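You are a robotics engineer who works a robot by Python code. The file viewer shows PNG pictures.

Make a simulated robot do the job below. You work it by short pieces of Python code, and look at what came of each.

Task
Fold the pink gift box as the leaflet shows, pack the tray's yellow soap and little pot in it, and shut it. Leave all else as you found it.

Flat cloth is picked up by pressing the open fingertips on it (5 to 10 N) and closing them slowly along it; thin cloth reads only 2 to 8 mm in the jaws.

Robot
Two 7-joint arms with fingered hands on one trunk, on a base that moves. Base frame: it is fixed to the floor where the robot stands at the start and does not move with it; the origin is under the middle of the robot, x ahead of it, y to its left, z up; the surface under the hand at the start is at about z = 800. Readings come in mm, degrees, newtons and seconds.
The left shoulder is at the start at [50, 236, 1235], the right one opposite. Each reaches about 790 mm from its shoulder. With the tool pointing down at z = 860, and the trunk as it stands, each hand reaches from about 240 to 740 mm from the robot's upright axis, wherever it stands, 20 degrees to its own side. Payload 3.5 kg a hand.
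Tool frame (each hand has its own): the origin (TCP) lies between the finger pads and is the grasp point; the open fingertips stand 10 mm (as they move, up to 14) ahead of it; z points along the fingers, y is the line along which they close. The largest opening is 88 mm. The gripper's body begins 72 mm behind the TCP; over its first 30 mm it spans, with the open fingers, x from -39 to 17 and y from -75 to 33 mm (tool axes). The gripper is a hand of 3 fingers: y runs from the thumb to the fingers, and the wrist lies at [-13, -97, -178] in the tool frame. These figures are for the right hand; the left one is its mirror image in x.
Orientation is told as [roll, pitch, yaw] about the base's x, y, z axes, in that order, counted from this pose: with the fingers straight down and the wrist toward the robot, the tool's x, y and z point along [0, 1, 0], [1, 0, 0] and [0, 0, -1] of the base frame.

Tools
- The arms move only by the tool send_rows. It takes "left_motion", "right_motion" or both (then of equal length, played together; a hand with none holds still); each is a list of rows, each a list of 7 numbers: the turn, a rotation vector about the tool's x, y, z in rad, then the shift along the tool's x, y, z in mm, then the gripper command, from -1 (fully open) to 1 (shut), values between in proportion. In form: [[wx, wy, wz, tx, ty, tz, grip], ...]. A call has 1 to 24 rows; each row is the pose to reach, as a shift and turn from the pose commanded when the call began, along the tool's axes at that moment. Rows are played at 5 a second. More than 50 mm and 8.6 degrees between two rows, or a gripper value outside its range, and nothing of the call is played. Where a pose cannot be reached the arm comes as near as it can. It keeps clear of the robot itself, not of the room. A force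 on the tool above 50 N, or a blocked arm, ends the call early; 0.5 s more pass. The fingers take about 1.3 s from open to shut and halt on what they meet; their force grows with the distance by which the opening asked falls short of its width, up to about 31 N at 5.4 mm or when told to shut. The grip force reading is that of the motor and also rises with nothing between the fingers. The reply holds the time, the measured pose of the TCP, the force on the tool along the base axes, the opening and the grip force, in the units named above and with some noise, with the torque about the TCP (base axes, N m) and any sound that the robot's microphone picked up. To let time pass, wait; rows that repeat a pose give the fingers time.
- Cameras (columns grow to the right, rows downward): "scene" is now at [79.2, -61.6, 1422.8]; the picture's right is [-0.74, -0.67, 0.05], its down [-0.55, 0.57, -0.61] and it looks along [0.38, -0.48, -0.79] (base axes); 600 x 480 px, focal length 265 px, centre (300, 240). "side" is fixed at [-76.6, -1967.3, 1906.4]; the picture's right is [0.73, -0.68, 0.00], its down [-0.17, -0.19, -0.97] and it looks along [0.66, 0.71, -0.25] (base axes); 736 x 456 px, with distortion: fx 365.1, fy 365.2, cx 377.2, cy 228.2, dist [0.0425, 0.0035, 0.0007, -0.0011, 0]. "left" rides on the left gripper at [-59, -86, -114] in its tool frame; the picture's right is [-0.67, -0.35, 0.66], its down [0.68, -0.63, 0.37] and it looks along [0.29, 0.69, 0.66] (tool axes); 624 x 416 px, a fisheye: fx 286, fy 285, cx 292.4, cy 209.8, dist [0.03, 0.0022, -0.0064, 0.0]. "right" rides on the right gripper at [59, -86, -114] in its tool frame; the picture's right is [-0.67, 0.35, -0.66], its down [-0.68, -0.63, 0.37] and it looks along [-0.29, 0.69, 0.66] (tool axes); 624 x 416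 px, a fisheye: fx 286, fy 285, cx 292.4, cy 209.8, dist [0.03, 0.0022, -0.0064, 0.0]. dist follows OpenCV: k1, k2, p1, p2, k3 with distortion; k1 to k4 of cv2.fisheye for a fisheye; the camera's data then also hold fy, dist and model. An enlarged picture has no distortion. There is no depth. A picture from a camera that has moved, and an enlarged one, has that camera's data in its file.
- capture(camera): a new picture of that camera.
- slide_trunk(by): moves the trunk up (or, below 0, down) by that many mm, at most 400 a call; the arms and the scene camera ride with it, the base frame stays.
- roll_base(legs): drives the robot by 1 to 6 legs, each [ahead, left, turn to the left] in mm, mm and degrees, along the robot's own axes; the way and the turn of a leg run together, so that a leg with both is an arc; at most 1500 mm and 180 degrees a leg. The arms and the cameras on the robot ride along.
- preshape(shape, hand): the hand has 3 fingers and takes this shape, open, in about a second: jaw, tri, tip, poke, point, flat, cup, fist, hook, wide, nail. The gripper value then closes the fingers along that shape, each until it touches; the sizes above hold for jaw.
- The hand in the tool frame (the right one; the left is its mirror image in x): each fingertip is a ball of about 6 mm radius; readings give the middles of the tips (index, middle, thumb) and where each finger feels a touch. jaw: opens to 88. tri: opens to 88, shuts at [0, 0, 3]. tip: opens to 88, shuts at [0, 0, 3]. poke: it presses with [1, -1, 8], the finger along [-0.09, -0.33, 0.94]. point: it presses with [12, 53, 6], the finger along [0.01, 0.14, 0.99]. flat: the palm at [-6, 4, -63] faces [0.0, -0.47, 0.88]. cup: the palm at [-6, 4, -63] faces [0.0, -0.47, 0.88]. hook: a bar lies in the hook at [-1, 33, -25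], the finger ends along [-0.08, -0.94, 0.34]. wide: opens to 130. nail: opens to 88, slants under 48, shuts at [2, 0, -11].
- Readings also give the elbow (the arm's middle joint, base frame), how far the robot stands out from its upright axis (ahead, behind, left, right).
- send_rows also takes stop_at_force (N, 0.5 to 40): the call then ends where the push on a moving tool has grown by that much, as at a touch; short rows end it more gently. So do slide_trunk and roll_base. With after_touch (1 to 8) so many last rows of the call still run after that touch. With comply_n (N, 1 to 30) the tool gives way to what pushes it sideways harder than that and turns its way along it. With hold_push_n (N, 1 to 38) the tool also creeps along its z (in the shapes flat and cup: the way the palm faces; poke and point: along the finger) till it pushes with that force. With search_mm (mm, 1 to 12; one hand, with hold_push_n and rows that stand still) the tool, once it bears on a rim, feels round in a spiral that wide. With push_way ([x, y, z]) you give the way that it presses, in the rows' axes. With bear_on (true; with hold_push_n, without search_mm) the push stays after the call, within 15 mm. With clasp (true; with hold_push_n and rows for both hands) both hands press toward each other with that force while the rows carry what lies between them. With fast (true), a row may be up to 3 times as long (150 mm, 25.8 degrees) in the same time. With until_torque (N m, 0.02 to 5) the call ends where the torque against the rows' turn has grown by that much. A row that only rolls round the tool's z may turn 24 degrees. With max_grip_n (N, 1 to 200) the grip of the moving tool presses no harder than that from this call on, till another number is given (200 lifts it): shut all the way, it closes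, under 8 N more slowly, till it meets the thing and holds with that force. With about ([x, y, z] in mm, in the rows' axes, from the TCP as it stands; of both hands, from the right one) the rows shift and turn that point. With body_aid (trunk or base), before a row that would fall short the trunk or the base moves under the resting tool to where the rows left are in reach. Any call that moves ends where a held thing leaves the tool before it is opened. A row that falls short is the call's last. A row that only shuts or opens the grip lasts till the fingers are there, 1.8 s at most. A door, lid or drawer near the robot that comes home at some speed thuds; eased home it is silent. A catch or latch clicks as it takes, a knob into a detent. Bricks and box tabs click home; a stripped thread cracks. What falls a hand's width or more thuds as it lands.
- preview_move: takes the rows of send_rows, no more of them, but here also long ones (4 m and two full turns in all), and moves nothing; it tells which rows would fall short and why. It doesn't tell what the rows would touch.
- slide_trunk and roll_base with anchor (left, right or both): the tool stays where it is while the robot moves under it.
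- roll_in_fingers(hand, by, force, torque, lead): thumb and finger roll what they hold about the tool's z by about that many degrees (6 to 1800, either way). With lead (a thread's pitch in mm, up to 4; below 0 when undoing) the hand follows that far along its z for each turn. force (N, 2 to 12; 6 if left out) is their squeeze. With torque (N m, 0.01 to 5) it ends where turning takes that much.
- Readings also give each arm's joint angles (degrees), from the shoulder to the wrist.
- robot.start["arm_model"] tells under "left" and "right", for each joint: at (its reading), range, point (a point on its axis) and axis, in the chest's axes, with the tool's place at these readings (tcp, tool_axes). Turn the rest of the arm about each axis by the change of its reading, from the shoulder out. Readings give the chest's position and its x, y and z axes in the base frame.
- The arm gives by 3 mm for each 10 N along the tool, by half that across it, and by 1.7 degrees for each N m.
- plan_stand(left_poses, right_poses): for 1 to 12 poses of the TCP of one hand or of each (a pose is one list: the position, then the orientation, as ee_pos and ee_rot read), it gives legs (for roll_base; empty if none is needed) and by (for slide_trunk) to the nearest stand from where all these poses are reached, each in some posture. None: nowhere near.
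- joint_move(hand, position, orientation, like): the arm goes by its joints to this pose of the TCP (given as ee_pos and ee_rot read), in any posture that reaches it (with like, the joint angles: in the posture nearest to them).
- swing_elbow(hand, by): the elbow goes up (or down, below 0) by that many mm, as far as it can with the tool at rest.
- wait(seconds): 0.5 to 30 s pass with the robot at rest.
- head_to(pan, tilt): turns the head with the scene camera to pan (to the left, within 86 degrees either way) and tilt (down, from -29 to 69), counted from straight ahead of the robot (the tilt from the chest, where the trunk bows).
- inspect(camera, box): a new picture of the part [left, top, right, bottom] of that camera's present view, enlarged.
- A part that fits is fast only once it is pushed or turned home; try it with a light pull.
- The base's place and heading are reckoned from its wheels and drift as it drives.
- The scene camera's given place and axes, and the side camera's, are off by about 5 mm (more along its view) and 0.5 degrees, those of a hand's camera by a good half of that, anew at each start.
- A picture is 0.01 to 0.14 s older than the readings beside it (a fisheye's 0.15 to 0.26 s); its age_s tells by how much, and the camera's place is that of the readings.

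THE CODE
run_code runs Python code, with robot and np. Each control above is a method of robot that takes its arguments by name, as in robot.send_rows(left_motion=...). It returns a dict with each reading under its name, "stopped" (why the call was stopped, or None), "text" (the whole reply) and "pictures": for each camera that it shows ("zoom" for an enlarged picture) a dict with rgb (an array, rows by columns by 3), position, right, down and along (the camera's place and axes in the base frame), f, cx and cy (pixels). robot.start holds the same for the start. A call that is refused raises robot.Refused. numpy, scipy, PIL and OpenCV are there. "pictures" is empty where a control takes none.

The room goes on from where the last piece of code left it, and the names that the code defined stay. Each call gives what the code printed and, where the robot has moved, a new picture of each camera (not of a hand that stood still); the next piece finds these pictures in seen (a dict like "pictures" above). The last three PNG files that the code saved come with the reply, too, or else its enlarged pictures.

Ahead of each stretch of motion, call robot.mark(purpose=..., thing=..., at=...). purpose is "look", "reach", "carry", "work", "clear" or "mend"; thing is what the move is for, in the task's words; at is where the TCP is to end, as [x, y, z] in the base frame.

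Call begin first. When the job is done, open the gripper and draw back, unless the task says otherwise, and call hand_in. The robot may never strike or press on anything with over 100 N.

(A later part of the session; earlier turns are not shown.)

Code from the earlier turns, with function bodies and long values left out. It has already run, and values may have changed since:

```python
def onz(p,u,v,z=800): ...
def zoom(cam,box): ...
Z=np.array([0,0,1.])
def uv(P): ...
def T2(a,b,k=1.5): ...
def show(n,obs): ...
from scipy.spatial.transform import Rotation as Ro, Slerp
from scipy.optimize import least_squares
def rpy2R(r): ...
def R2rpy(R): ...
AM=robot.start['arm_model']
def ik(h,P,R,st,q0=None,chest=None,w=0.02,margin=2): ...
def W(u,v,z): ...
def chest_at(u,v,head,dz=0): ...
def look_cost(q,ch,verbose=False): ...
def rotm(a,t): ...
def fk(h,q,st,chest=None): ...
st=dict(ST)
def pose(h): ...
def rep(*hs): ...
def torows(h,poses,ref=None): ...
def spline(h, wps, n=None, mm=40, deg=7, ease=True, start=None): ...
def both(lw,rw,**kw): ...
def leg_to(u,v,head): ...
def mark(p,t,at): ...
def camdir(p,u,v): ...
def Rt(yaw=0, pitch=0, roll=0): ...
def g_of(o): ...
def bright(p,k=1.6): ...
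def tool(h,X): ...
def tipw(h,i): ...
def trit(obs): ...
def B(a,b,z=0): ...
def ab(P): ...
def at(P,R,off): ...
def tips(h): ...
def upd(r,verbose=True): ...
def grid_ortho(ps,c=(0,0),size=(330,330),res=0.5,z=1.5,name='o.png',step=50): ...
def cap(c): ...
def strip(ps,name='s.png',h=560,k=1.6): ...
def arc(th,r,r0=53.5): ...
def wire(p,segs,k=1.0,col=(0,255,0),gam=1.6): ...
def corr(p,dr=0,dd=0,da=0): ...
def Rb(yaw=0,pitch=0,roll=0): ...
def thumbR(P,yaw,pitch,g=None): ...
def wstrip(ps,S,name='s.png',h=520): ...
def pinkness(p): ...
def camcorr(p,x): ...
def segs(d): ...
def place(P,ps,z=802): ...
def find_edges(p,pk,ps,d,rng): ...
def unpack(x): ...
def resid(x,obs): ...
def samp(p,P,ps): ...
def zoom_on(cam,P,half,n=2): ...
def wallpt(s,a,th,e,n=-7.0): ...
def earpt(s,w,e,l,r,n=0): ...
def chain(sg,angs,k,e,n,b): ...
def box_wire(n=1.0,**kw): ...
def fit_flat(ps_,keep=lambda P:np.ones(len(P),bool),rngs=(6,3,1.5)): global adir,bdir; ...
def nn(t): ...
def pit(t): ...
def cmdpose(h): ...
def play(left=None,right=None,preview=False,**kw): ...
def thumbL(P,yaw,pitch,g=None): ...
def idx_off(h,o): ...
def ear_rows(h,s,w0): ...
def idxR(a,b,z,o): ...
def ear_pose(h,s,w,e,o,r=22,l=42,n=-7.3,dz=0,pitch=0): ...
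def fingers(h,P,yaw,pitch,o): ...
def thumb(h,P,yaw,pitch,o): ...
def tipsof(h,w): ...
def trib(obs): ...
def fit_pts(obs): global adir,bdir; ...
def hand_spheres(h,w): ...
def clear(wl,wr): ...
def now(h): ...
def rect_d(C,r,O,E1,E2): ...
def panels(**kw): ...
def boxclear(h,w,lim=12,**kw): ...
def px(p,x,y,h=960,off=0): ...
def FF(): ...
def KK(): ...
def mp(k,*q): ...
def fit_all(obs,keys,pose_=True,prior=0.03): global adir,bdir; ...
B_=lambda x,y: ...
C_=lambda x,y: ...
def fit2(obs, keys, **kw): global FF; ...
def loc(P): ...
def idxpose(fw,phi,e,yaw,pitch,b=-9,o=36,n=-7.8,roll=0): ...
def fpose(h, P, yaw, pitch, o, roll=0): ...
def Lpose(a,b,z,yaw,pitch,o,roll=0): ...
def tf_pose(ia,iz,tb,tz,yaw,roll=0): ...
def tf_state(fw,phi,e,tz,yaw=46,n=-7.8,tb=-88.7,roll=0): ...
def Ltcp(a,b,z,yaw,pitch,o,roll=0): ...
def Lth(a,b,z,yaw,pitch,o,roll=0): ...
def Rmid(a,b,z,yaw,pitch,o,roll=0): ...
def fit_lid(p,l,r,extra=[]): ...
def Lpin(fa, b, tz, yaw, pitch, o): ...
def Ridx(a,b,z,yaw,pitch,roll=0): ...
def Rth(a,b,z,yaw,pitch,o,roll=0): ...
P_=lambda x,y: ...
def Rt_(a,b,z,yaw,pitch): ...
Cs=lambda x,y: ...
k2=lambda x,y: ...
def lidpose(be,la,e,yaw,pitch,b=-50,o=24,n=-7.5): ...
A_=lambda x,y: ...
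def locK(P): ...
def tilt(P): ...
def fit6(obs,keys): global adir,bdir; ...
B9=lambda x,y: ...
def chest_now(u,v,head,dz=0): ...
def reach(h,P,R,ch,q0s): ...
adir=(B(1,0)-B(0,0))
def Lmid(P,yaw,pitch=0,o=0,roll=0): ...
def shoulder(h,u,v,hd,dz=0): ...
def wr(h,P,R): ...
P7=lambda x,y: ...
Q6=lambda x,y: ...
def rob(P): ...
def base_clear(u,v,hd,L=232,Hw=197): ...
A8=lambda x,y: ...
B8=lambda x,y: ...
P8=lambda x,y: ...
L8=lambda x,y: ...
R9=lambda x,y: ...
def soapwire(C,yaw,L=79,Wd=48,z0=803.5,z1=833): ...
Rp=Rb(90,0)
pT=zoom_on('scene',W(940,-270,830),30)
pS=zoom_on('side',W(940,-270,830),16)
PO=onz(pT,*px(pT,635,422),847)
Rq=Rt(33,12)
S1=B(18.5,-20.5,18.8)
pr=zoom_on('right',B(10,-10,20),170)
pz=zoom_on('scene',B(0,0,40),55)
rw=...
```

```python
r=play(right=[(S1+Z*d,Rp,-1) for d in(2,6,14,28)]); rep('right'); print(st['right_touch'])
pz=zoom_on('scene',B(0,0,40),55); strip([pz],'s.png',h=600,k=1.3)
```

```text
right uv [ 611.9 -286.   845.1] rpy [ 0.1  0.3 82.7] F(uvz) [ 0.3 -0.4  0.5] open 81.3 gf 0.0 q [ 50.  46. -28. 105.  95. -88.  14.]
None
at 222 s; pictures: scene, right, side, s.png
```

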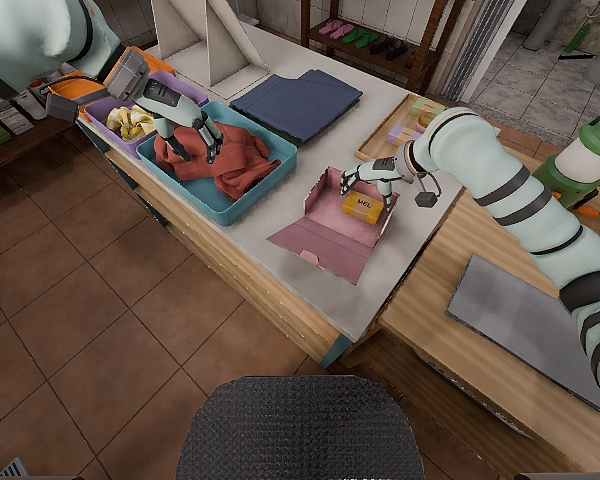

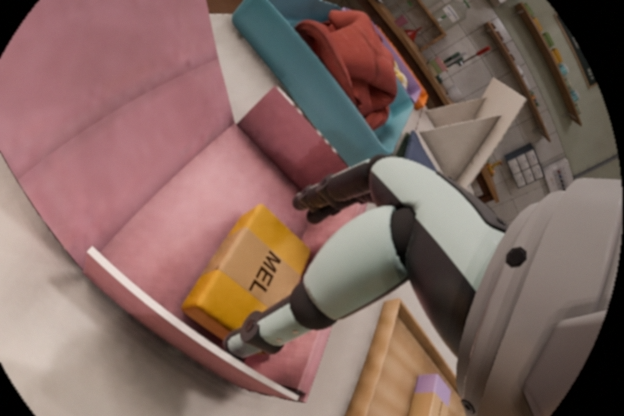

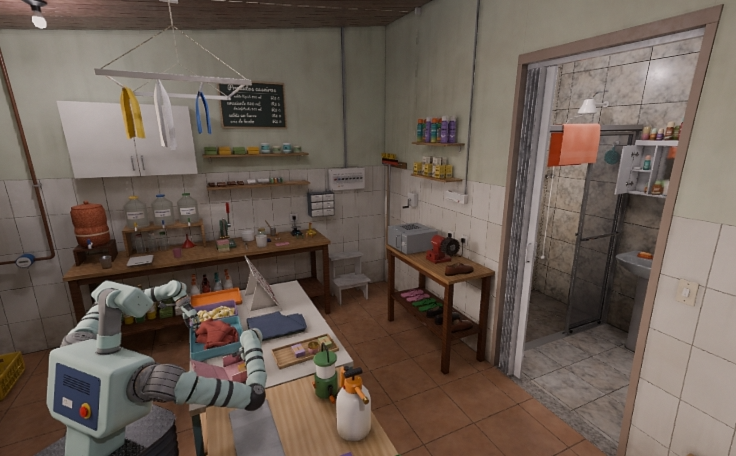

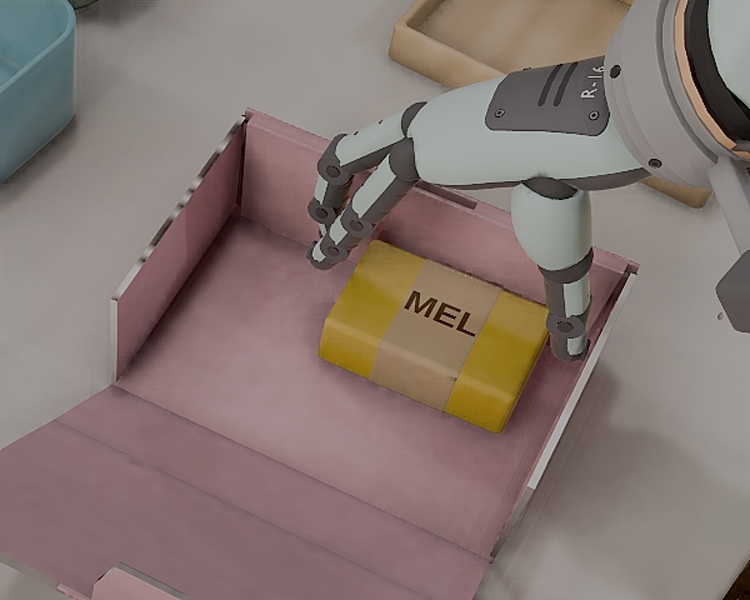

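```python
rw=spline('right',[(S1+Z*62+adir*3,Rb(89),g_of(85)),(W(770,-278,915),Rt(64,7),g_of(74)),(W(905,-278,895),Rt(38,12),g_of(66)),(PO+Z*33,Rq,g_of(66))],mm=38,deg=7.2)
for w in rw: print(uv(w[0]).round(),boxclear('right',w,6),end=' ')
mark('reach','little pot',PO)
r=play(right=rw); rep('right'); print(uv(st['right_elbow']))
def potwire(C,z0=805.5,z1=847,r_=26):
    return [[np.array([C[0]+r_*np.cos(t),C[1]+r_*np.sin(t),z]) for t in np.linspace(0,2*np.pi,33)] for z in(z0,z1)]
pr=zoom_on('right',PO,100); pT=zoom_on('scene',PO,30)
wstrip([pr,pT],potwire(PO),'s.png',h=800)
print([uv(tipw('right',i)) for i in range(3)])
```

```text
[ 615. -285.  876.] {} [ 623. -283.  889.] {} [ 643. -282.  898.] {} [ 674. -280.  906.] {} [ 712. -279.  912.] {} [ 751. -278.  915.] {} [ 787. -278.  915.] {} [ 825. -279.  911.] {} [ 861. -279.  905.] {} [ 894. -279.  898.] {} [ 921. -276.  888.] {} [ 944. -274.  871.] {} right uv [ 945.  -272.1  869.2] rpy [  0.4 -12.3  15.8] F(uvz) [ 0.6 -0.5  0. ] open 69.5 gf 13.7 q [ 74.  37. -25.  38.  52. -55.  29.]
[ 616.2 -542.7 1015.4]
[array([ 975.4, -245.6,  872.8]), array([ 982.5, -258.5,  875. ]), array([ 914.3, -293.1,  857.8])]
at 226 s; pictures: scene, right, side, s.png
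```

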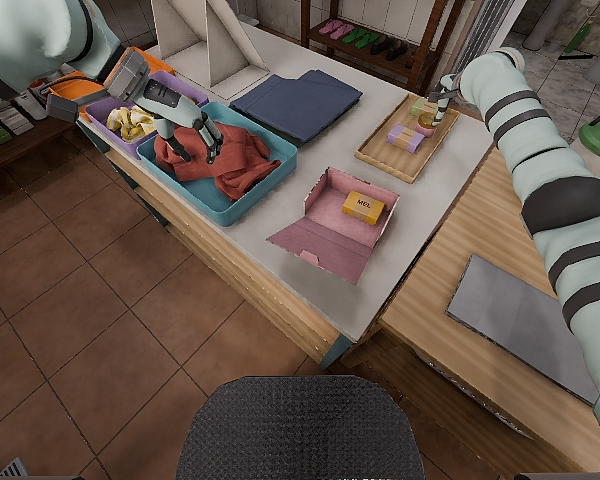

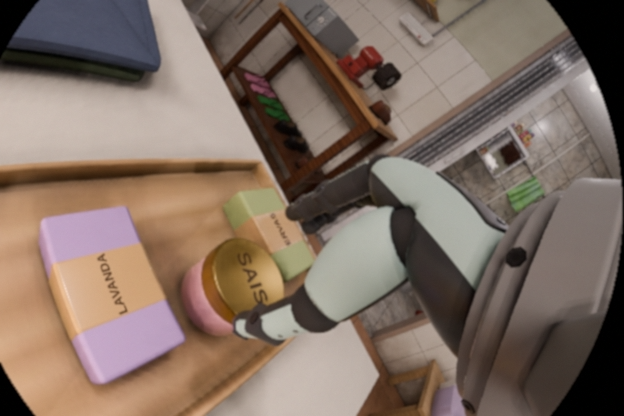

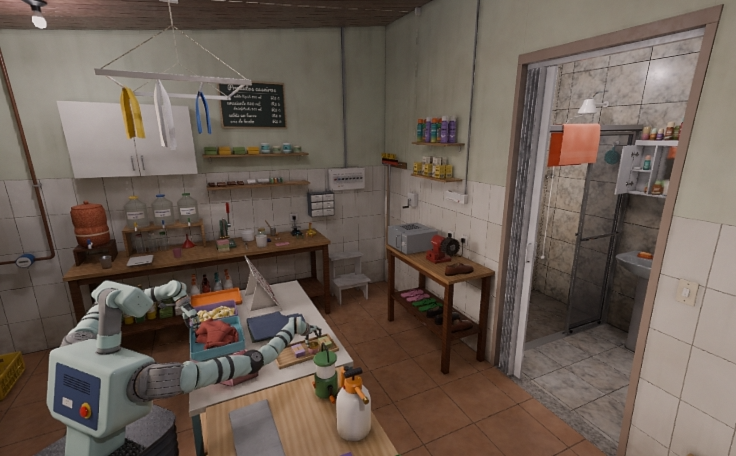

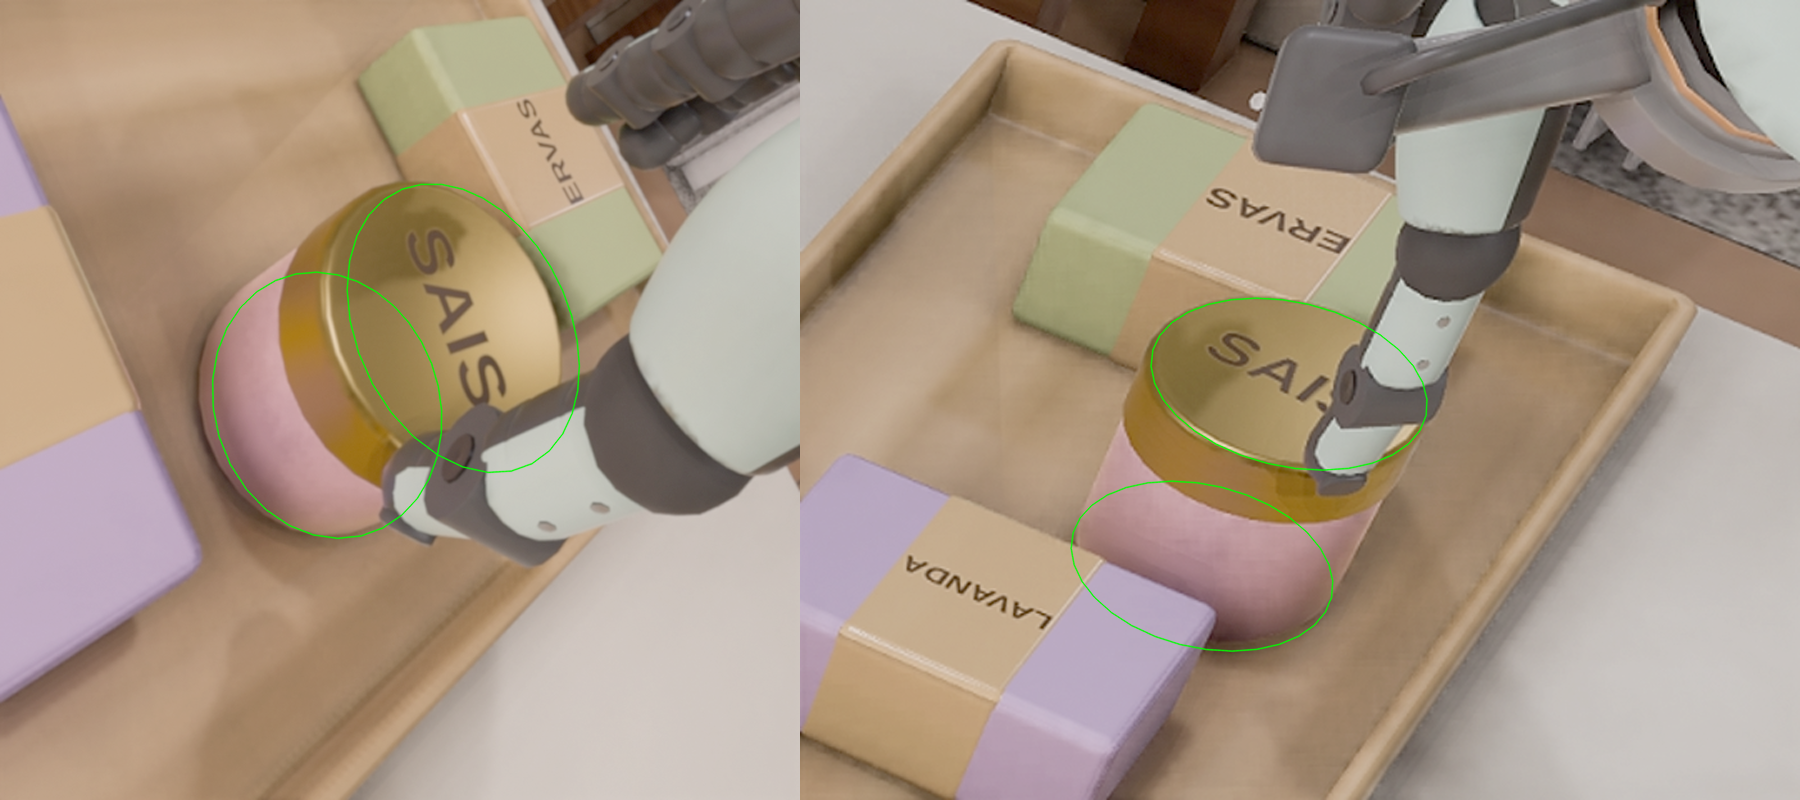

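```python
rim=[(326,290),(340,230),(380,189),(430,184),(490,213),(540,272),(560,345),(345,370),(385,425)]
for z in(845,846.5,848):
    Q=np.array([uv(onz(pr,*px(pr,*q,800),z))[:2] for q in rim])
    s=least_squares(lambda c:np.linalg.norm(Q-c[:2],axis=1)-c[2],[940,-273,26]); print(z,s.x.round(1),s.fun.round(1))
print('lav corner',uv(onz(pr,*px(pr,198,555,800),832)),'green',uv(onz(pr,*px(pr,458,112,800),832)), st['right_touch'], st['right_fingertips'])
```

```text
845 [ 942.2 -271.8   25.9] [ 0.2 -0.1  0.  -0.2 -0.2  0.5 -0.3  0.2 -0.2]
846.5 [ 940.6 -271.9   25.6] [ 0.2 -0.1  0.  -0.1 -0.2  0.5 -0.3  0.2 -0.2]
848 [ 939.1 -272.1   25.2] [ 0.2 -0.1  0.  -0.1 -0.1  0.5 -0.3  0.2 -0.2]
lav corner [ 892.9 -286.2  832. ] green [ 983.8 -228.6  832. ] None [[5.5, 39.8, 5.0], [-9.2, 39.2, 2.5], [-0.8, -38.8, 3.2]]
at 226 s; pictures: none, as the robot has not moved
```

```python
PO=W(940.2,-272.8,837.5); g66=g_of(66)
r=play(right=[(PO+Z*d,Rq,g66) for d in(23,12,4,0)],stop_at_force=6); rep('right'); print(st['right_touch'])
if not r['stopped']:
    r=play(right=[(PO,Rq,1)]*3,max_grip_n=12); rep('right'); print(st['right_fingertips'])
pr=zoom_on('right',PO,100); pT=zoom_on('scene',PO,30)
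wstrip([pr,pT],potwire(W(941.2,-271.9,0),z1=846.3),'s.png',h=800)
```

```text
right uv [ 939.8 -273.3  839.1] rpy [ -0.2 -11.7  15.6] F(uvz) [ 0.3 -0.1 -0.2] open 66.1 gf 0.0 q [ 72.  35. -26.  37.  49. -52.  30.]
None
  * left_mean force [0.13, -0.24, -0.22]
  * right_mean force [0.0, -0.12, 0.5]
  * right_touch [[4.1, 26.2, 2.5], None, [0.9, -26.8, 3.5]]
right uv [ 941.2 -274.5  838. ] rpy [ -0.2 -12.2  15.5] F(uvz) [0.4 0.  0.5] open 50.9 gf 3.7 q [ 72.  35. -26.  37.  49. -52.  30.]
[[4.0, 30.5, 3.9], [-9.1, 31.0, 3.5], [-0.1, -32.5, 1.7]]
at 229 s; pictures: scene, right, side, s.png
```

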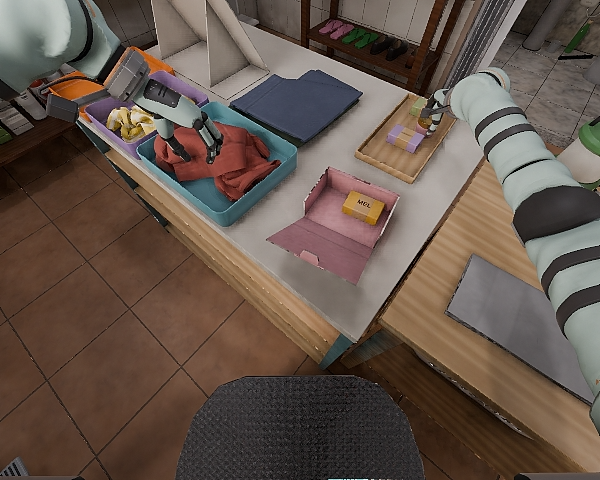

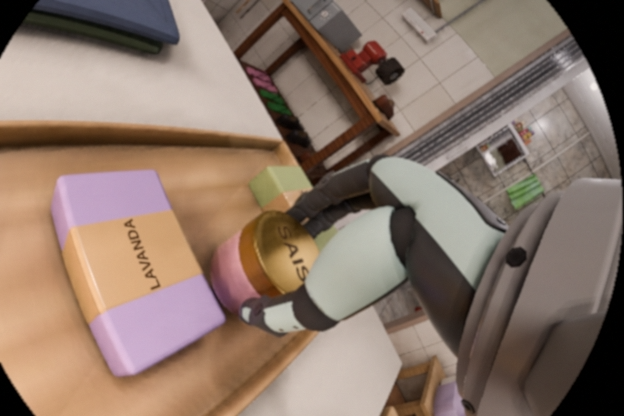

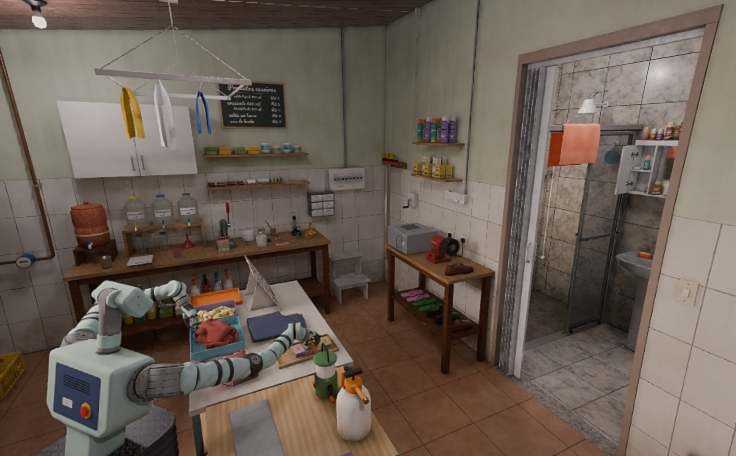

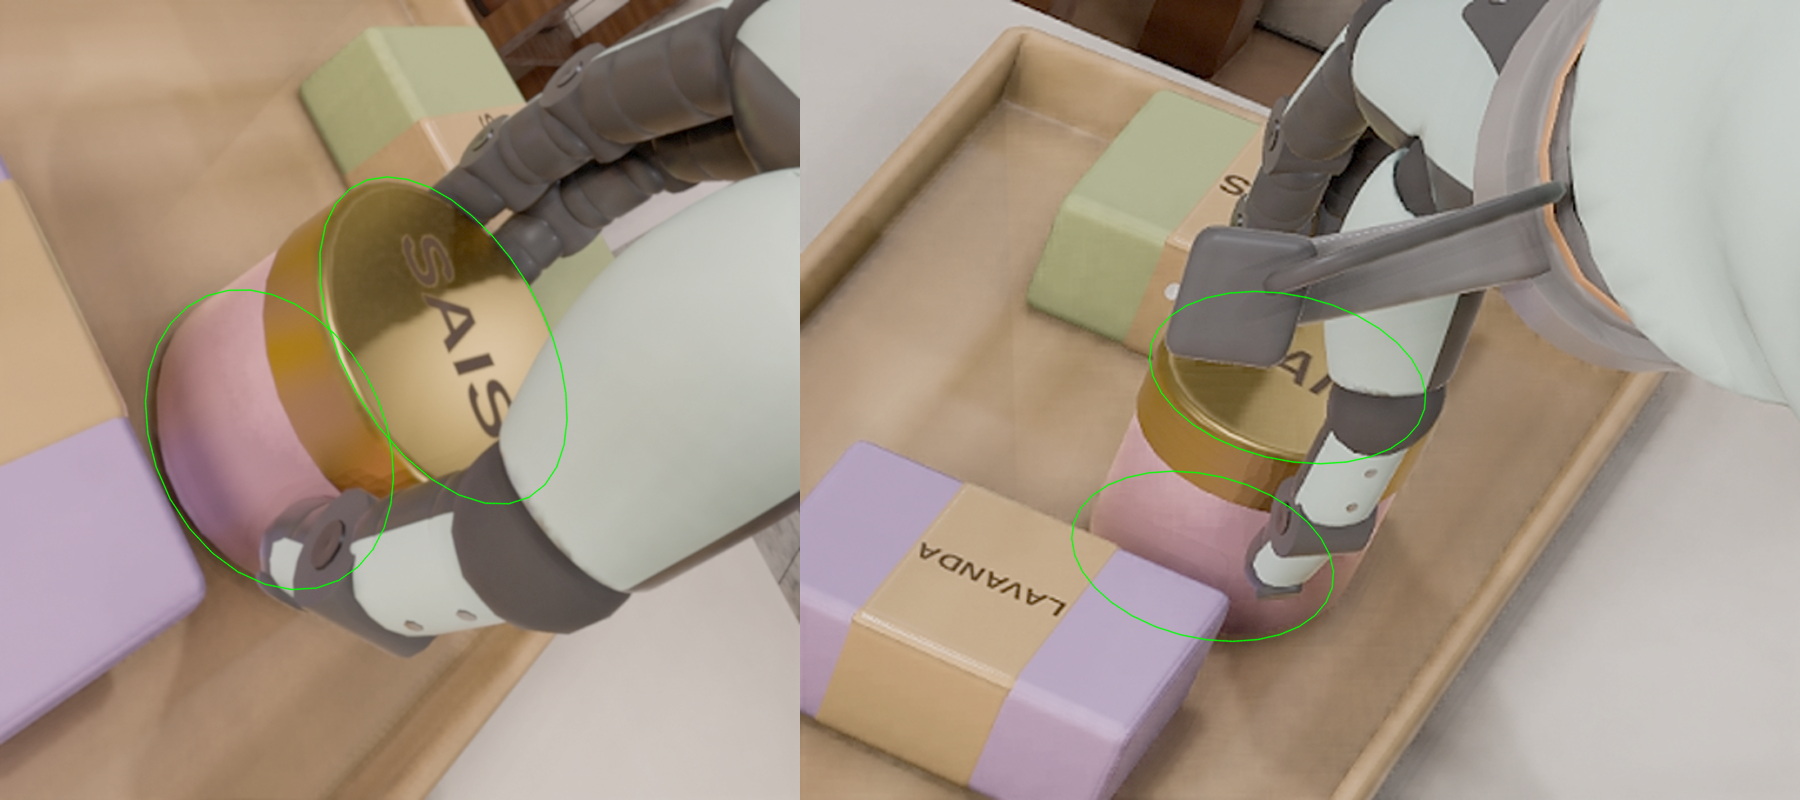

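```python
mark('carry','little pot',B(-19,47,35))
r=play(right=[(PO+Z*d,Rq,1) for d in(0,0.3,3,9)],max_grip_n=14); rep('right'); print(st['right_fingertips'])
pr=zoom_on('right',PO+Z*8,100); pS=zoom_on('side',PO,16)
strip([pr,pS],'s.png',h=700,k=1.3)
```

```text
* right_touch [[4.5, 27.3, 2.7], [-8.9, 25.4, 2.7], [1.8, -25.7, 2.7]]
right uv [ 941.9 -272.8  845.8] rpy [  0.3 -12.   15.3] F(uvz) [ 0.5  0.3 -0.2] open 45.9 gf 14.0 q [ 73.  36. -25.  37.  50. -53.  30.]
[[5.3, 29.9, 4.2], [-10.2, 29.5, 4.2], [0.1, -30.3, 2.5]]
at 230 s; pictures: scene, right, side, s.png
```

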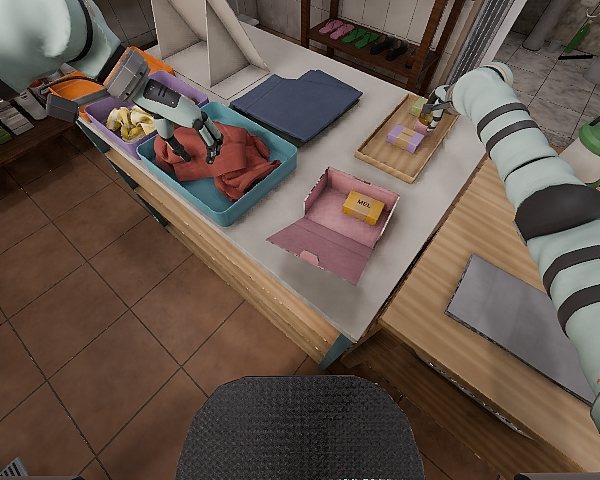

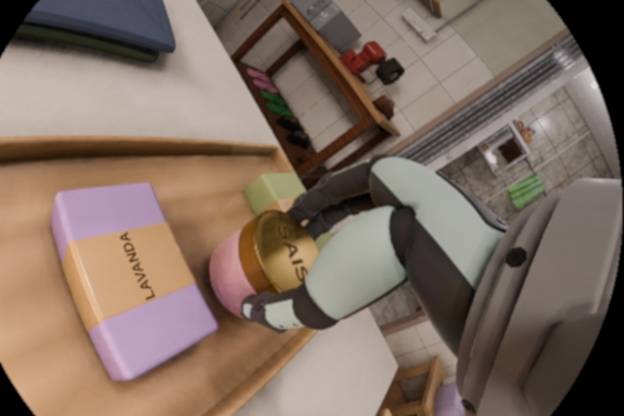

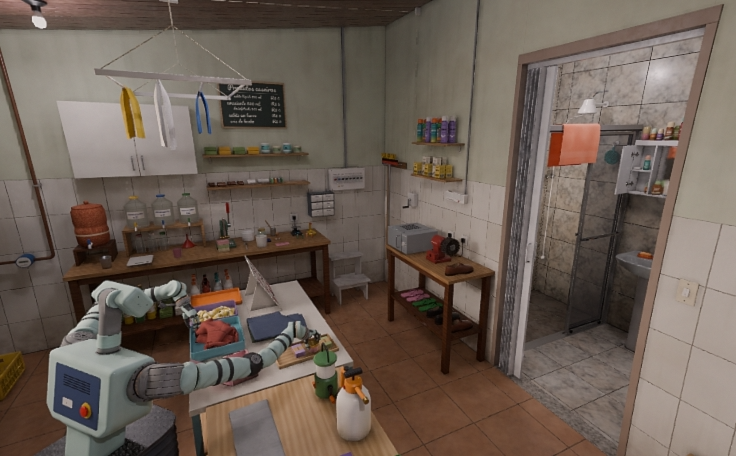

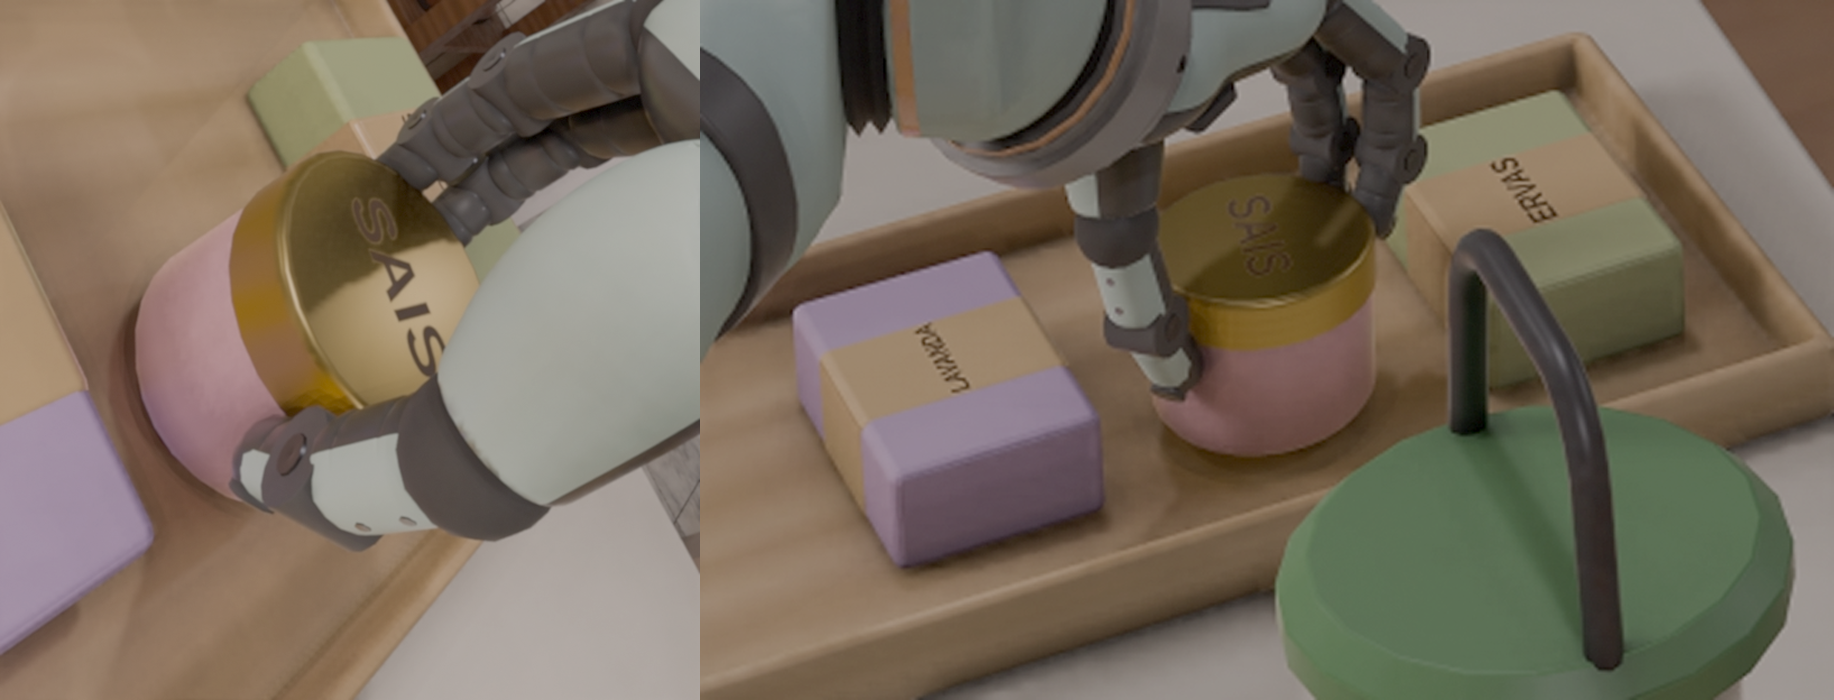

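```python
PP=B(-20.5,47.5,35); Rpp=Rb(21,12)
rw=spline('right',[(PO+Z*45+(W(-3,0,0)-W(0,0,0)),Rq,1),(W(880,-266,908),Rq,1),(B(45,44,110),Rpp,1),(PP+Z*50,Rpp,1)],mm=34)
for w in rw: print(ab(w[0]).round(),boxclear('right',w,8),clear(now('left'),w)[0],end=' | ')
t=play(right=rw+[(PP,Rpp,1)],preview=True); print(boxclear('right',(PP,Rpp,g_of(60)),12))
```

```text
[342. -67.  72.] {} 392 | [333. -65.  90.] {} 383 | [305. -56. 104.] {} 355 | [274. -46. 108.] {} 325 | [244. -34. 108.] {} 295 | [212. -19. 109.] {} 262 | [180.  -3. 109.] {} 228 | [147.  12. 110.] {} 195 | [115.  25. 110.] {} 166 | [ 84.  36. 110.] {} 141 | [ 54.  43. 110.] {} 122 | [ 27.  46. 107.] {} 111 | [ 2. 47. 96.] {} 107 | [-20.  48.  85.] {} 110 | every row is in reach
{'wallL': (8.9, 23)}
at 230 s; pictures: scene, side
```

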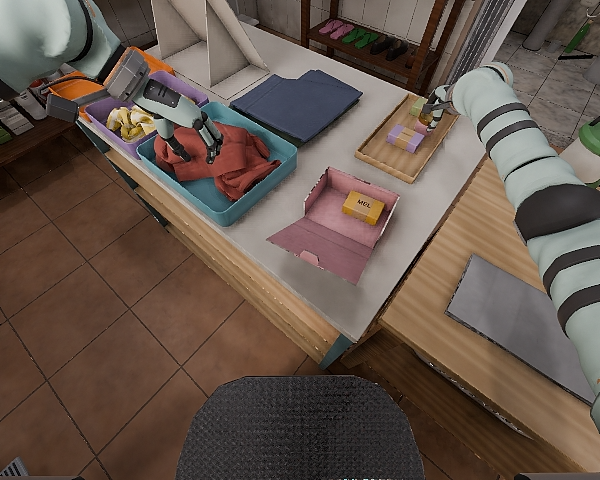

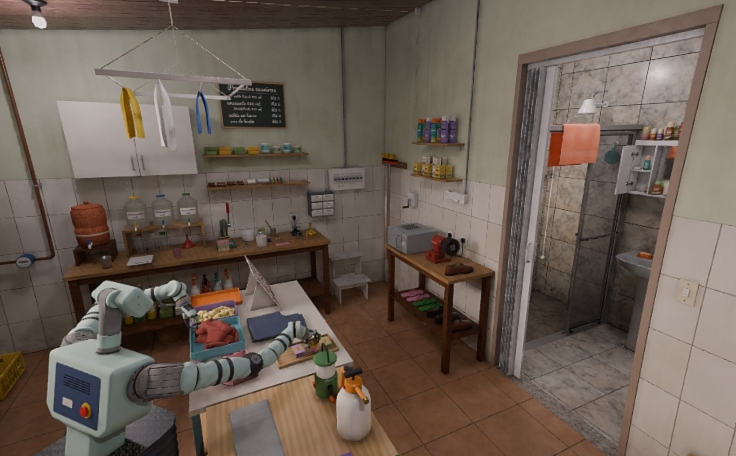

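```python
r=play(right=rw); rep('right'); print(uv(st['right_elbow']),ab(st['right_ee_pos']))
pr=zoom_on('right',B(-15,35,35),150); pz=zoom_on('scene',B(0,0,40),55)
wstrip([pr,pz],box_wire(0)+potwire(PP,803,803.1),'s.png',h=800)
```

```text
* right_touch [[5.1, 26.6, 2.9], [-8.2, 26.0, 3.5], [0.3, -25.7, 2.9]]
right uv [ 560.5 -223.7  884.3] rpy [ -0.2 -11.9  14.1] F(uvz) [-0.7 -0.2 -0.9] open 45.7 gf 13.7 q [  50.   13.  -33.  116.   45. -139.  103.]
[ 504.  -526.7  867.8] [-22.4  48.9  83.8]
at 234 s; pictures: scene, right, side, s.png
```

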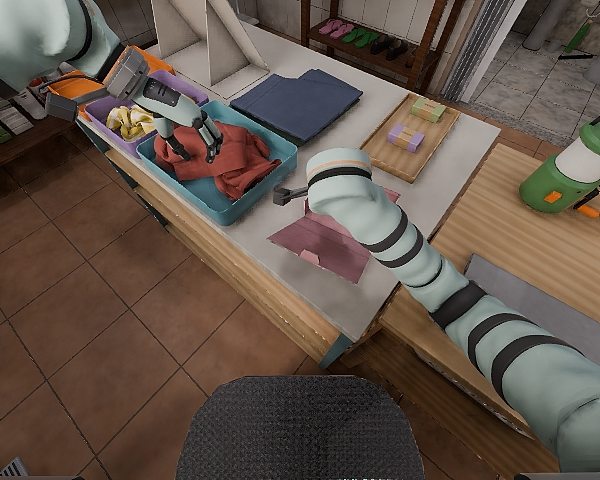

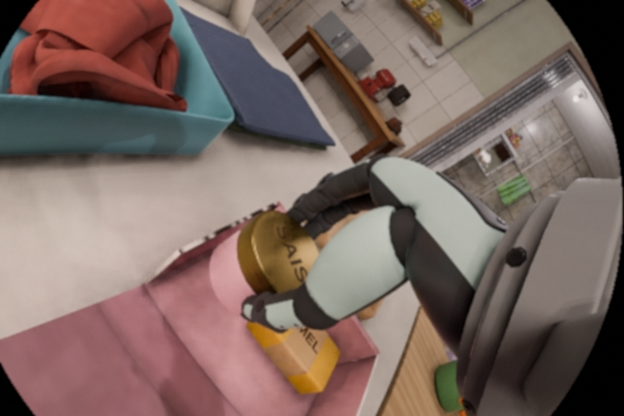

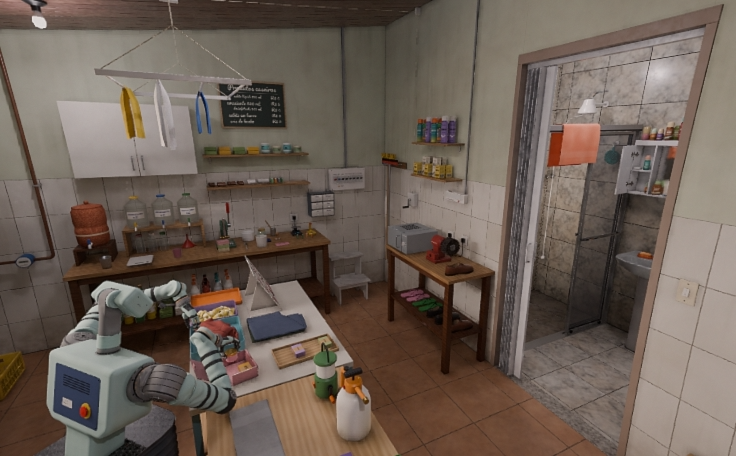

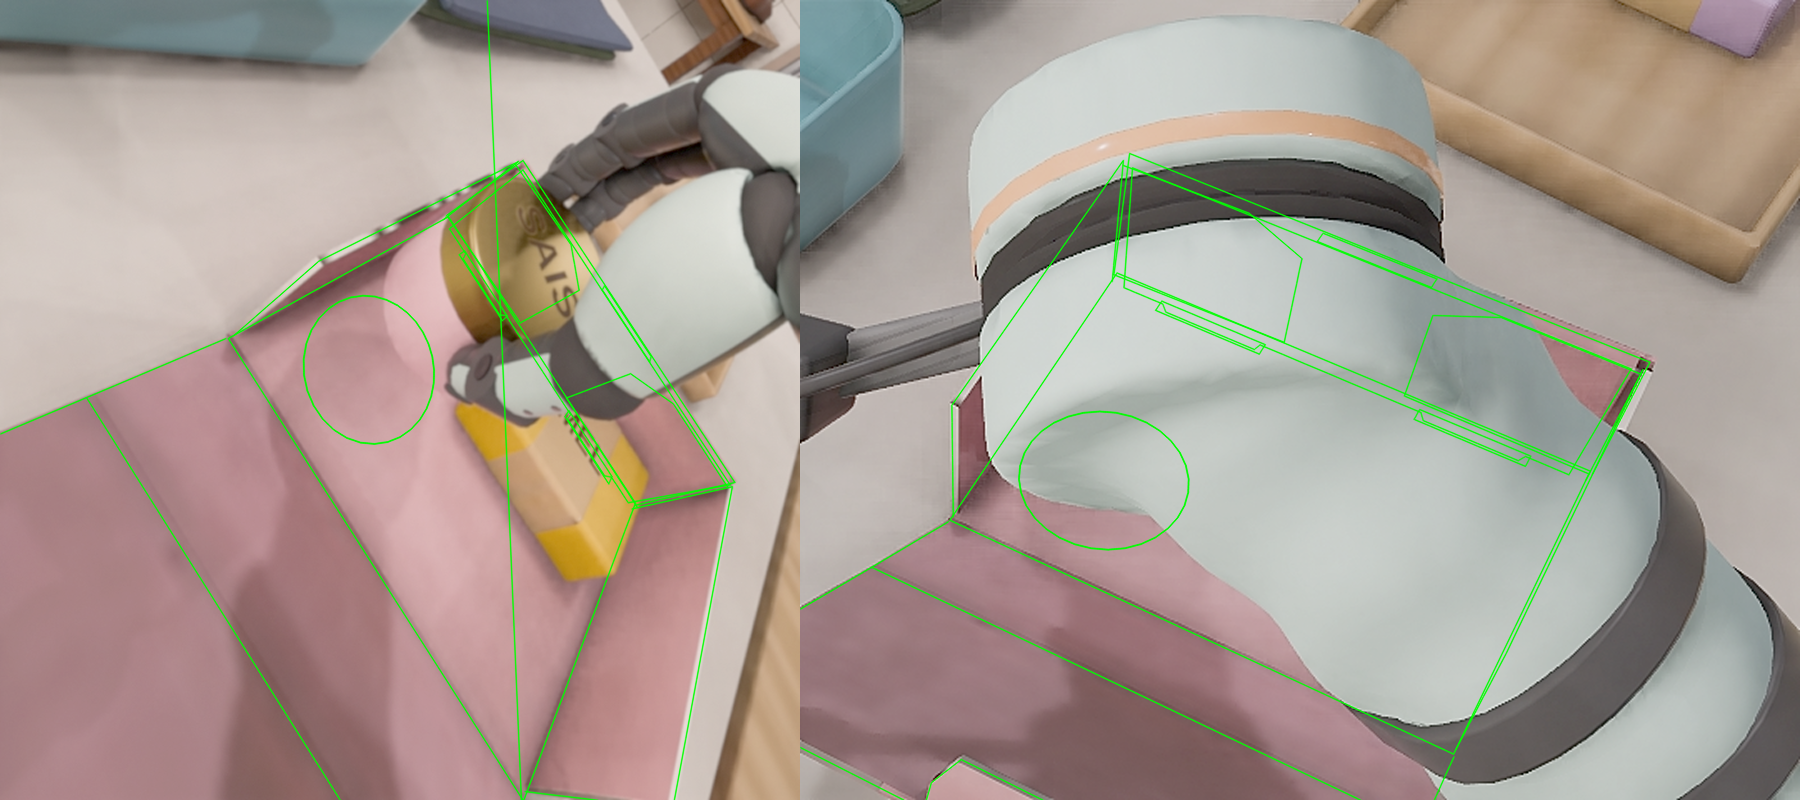

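```python
pS=zoom_on('side',np.array(st['right_elbow']),45); pl=zoom_on('left',np.array(st['right_elbow']),70)
strip([pS,pl],'s.png',h=700,k=1.3)
q=np.array(st['right_joint angles']); P,R=pose('right')
def ik_elb(h,P,R,ez,q0):
    rg=np.array(AM[h]['range'])
    def f(q):
        p,r,pts=fk(h,q,st); return np.r_[p-P,Ro.from_matrix(r@R.T).as_rotvec()*200,(pts[3][2]-ez)*0.3,(q-q0)*0.002]
    s=least_squares(f,np.clip(q0,rg[:,0]+2.1,rg[:,1]-2.1),bounds=(rg[:,0]+2,rg[:,1]-2)); return s.x,np.linalg.norm(s.fun[:6]),fk(h,s.x,st)[2][3]
for ez in(868,920,960,1000,1040):
    q,e,E=ik_elb('right',P,R,ez,q); print(ez,q.round(),round(e,1),uv(E).round())
```

```text
868 [  50.   14.  -33.  115.   45. -137.  103.] 0.0 [ 509. -528.  868.]
920 [  59.   26.  -45.  116.   60. -137.  120.] 0.0 [ 568. -539.  920.]
960 [  67.   33.  -53.  116.   66. -133.  128.] 0.0 [ 595. -541.  960.]
1000 [  74.   38.  -62.  117.   69. -128.  133.] 0.0 [ 612. -540. 1000.]
1040 [  82.   41.  -70.  117.   71. -122.  138.] 0.0 [ 623. -536. 1040.]
at 234 s; pictures: s.png
```

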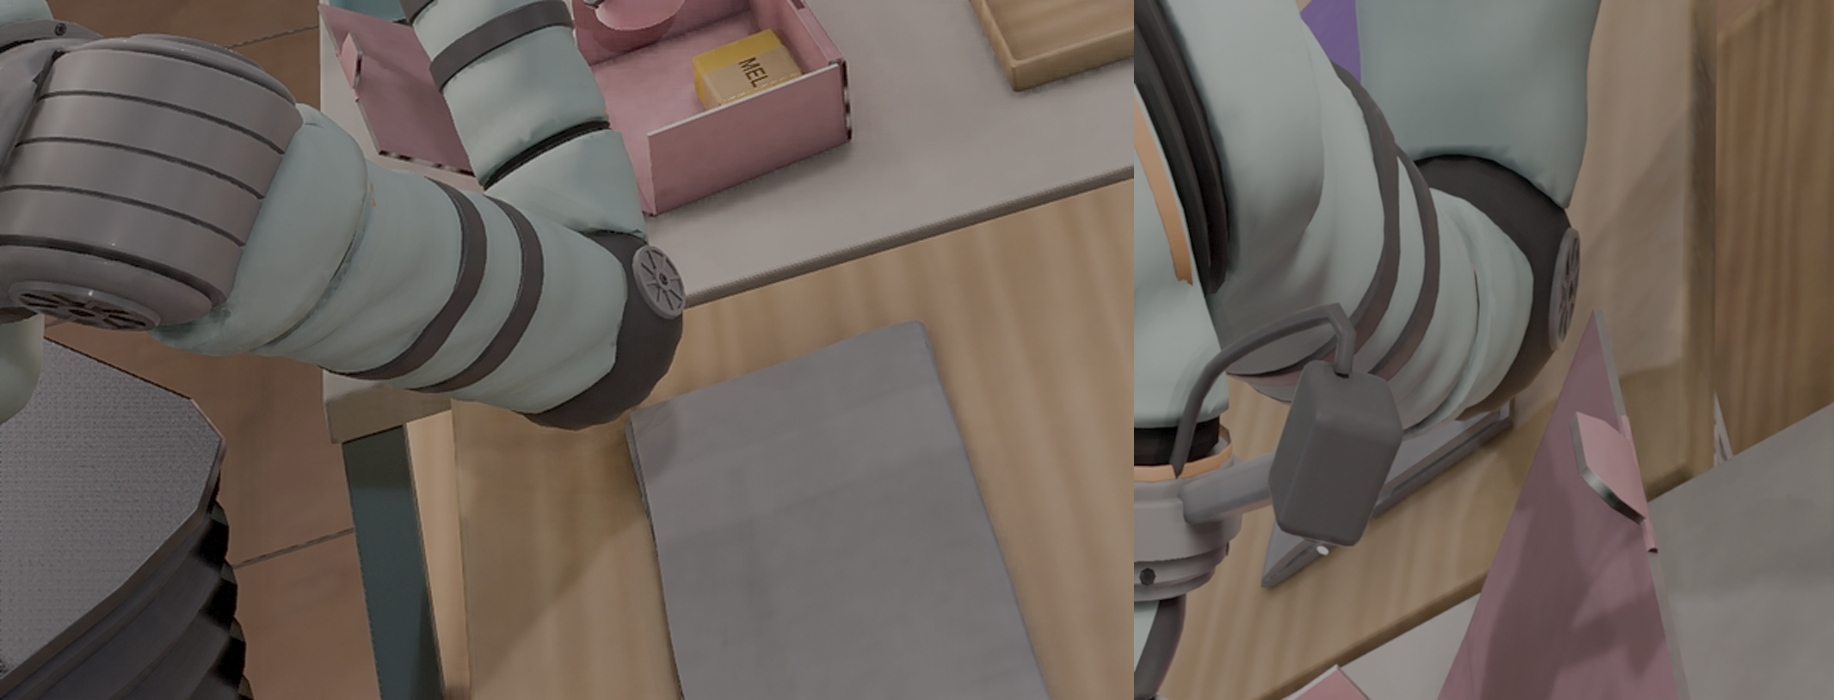

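```python
mark('carry','little pot',PP)
r=upd(robot.swing_elbow(hand='right',by=130)); rep('right'); print(uv(st['right_elbow']),ab(st['right_ee_pos']))
pr=zoom_on('right',B(-15,35,45),110); pl=zoom_on('left',B(-15,45,45),75)
P,R=pose('right')
wstrip([pr,pl],box_wire(0)+potwire(PP,803,803.1)+potwire(P,P[2]-32.5,P[2]+8.3),'s.png',h=800)
```

```text
* right_touch [[5.4, 26.5, 3.6], [-8.1, 25.8, 3.3], [0.0, -26.0, 3.6]]
right uv [ 561.1 -224.   884.8] rpy [ -0.2 -12.   14.1] F(uvz) [-0.2 -0.1 -0.6] open 45.4 gf 14.4 q [  75.   38.  -62.  117.   70. -129.  135.]
[ 609.3 -539.7 1004.7] [-21.8  48.5  84.3]
at 235 s; pictures: scene, side, s.png
```

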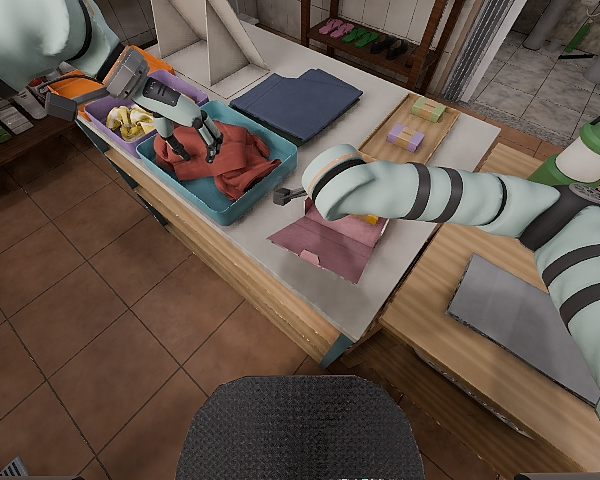

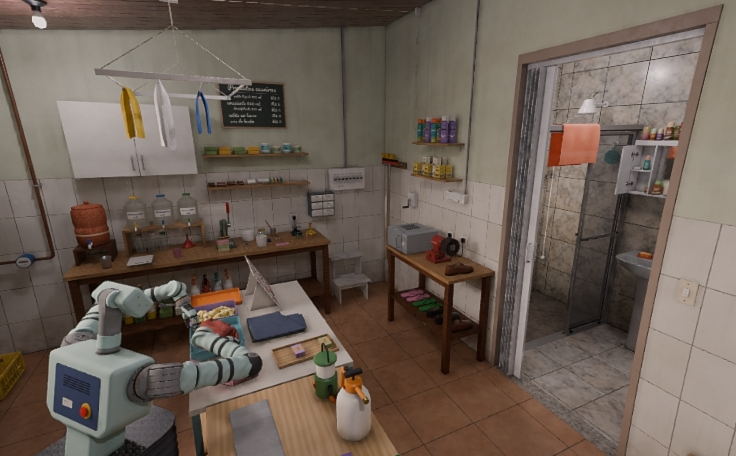

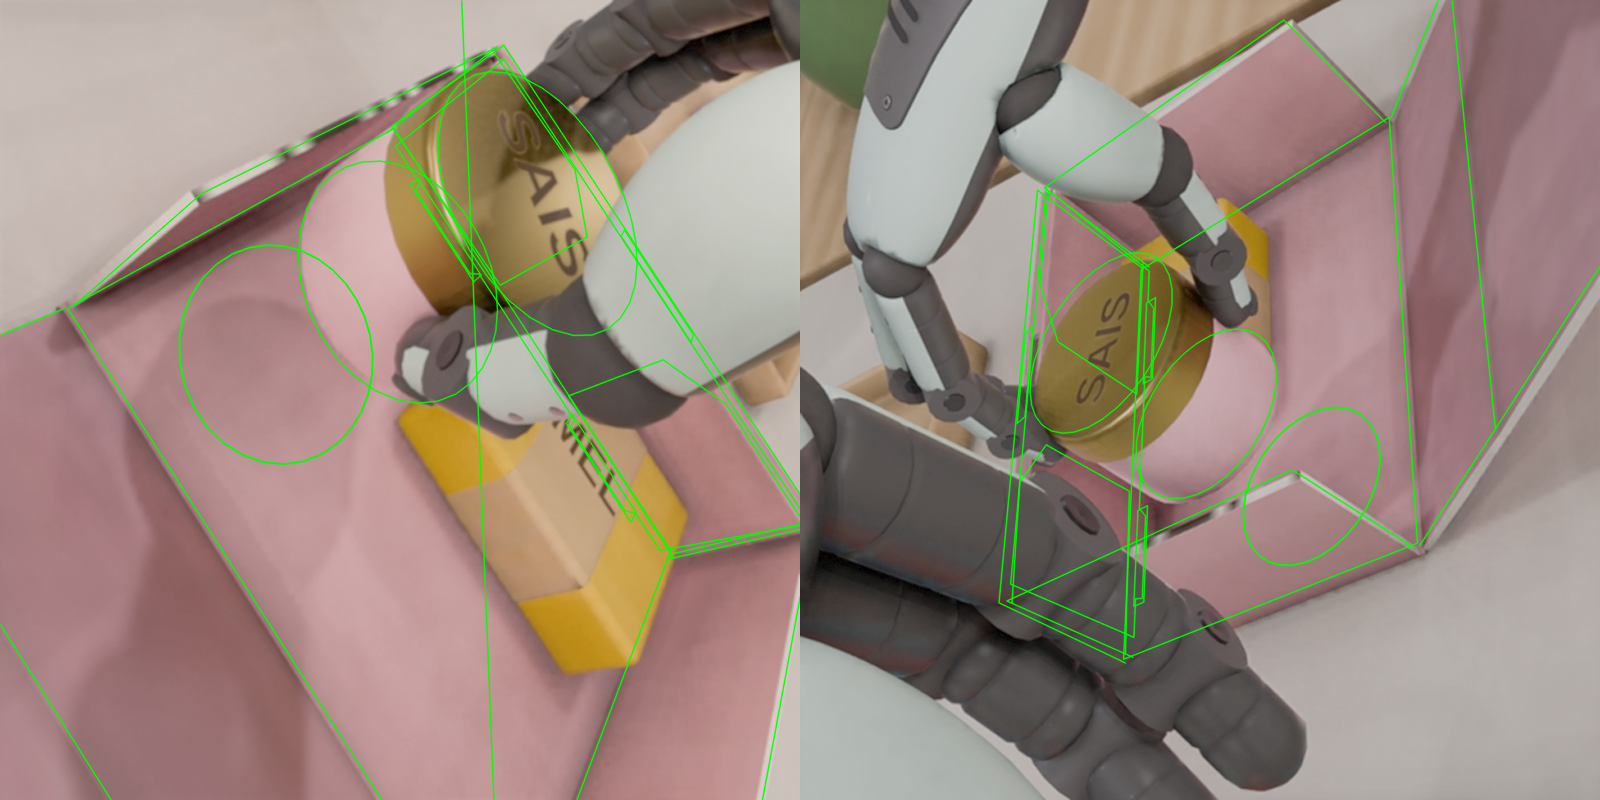

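```python
r=play(right=[(PP+Z*d,Rpp,1) for d in(41,28,15,7,3,0.8,-0.3)]); rep('right'); print(uv(st['right_elbow']),ab(st['right_ee_pos']))
pr=zoom_on('right',B(-15,35,25),120); pl=zoom_on('left',B(-15,45,35),70)
strip([pr,pl],'s.png',h=700,k=1.3)
```

```text
* right_touch [[4.9, 26.7, 2.8], [-7.6, 25.9, 3.2], [1.3, -25.6, 2.7]]
right uv [ 562.  -225.3  837.6] rpy [ -0.3 -12.   14.1] F(uvz) [ 0.   0.2 -0.4] open 44.8 gf 13.9 q [  70.   37.  -66.  114.   60. -121.  132.]
[ 607.4 -548.4  979.4] [-21.2  47.1  37.1]
at 237 s; pictures: scene, right, side, s.png
```

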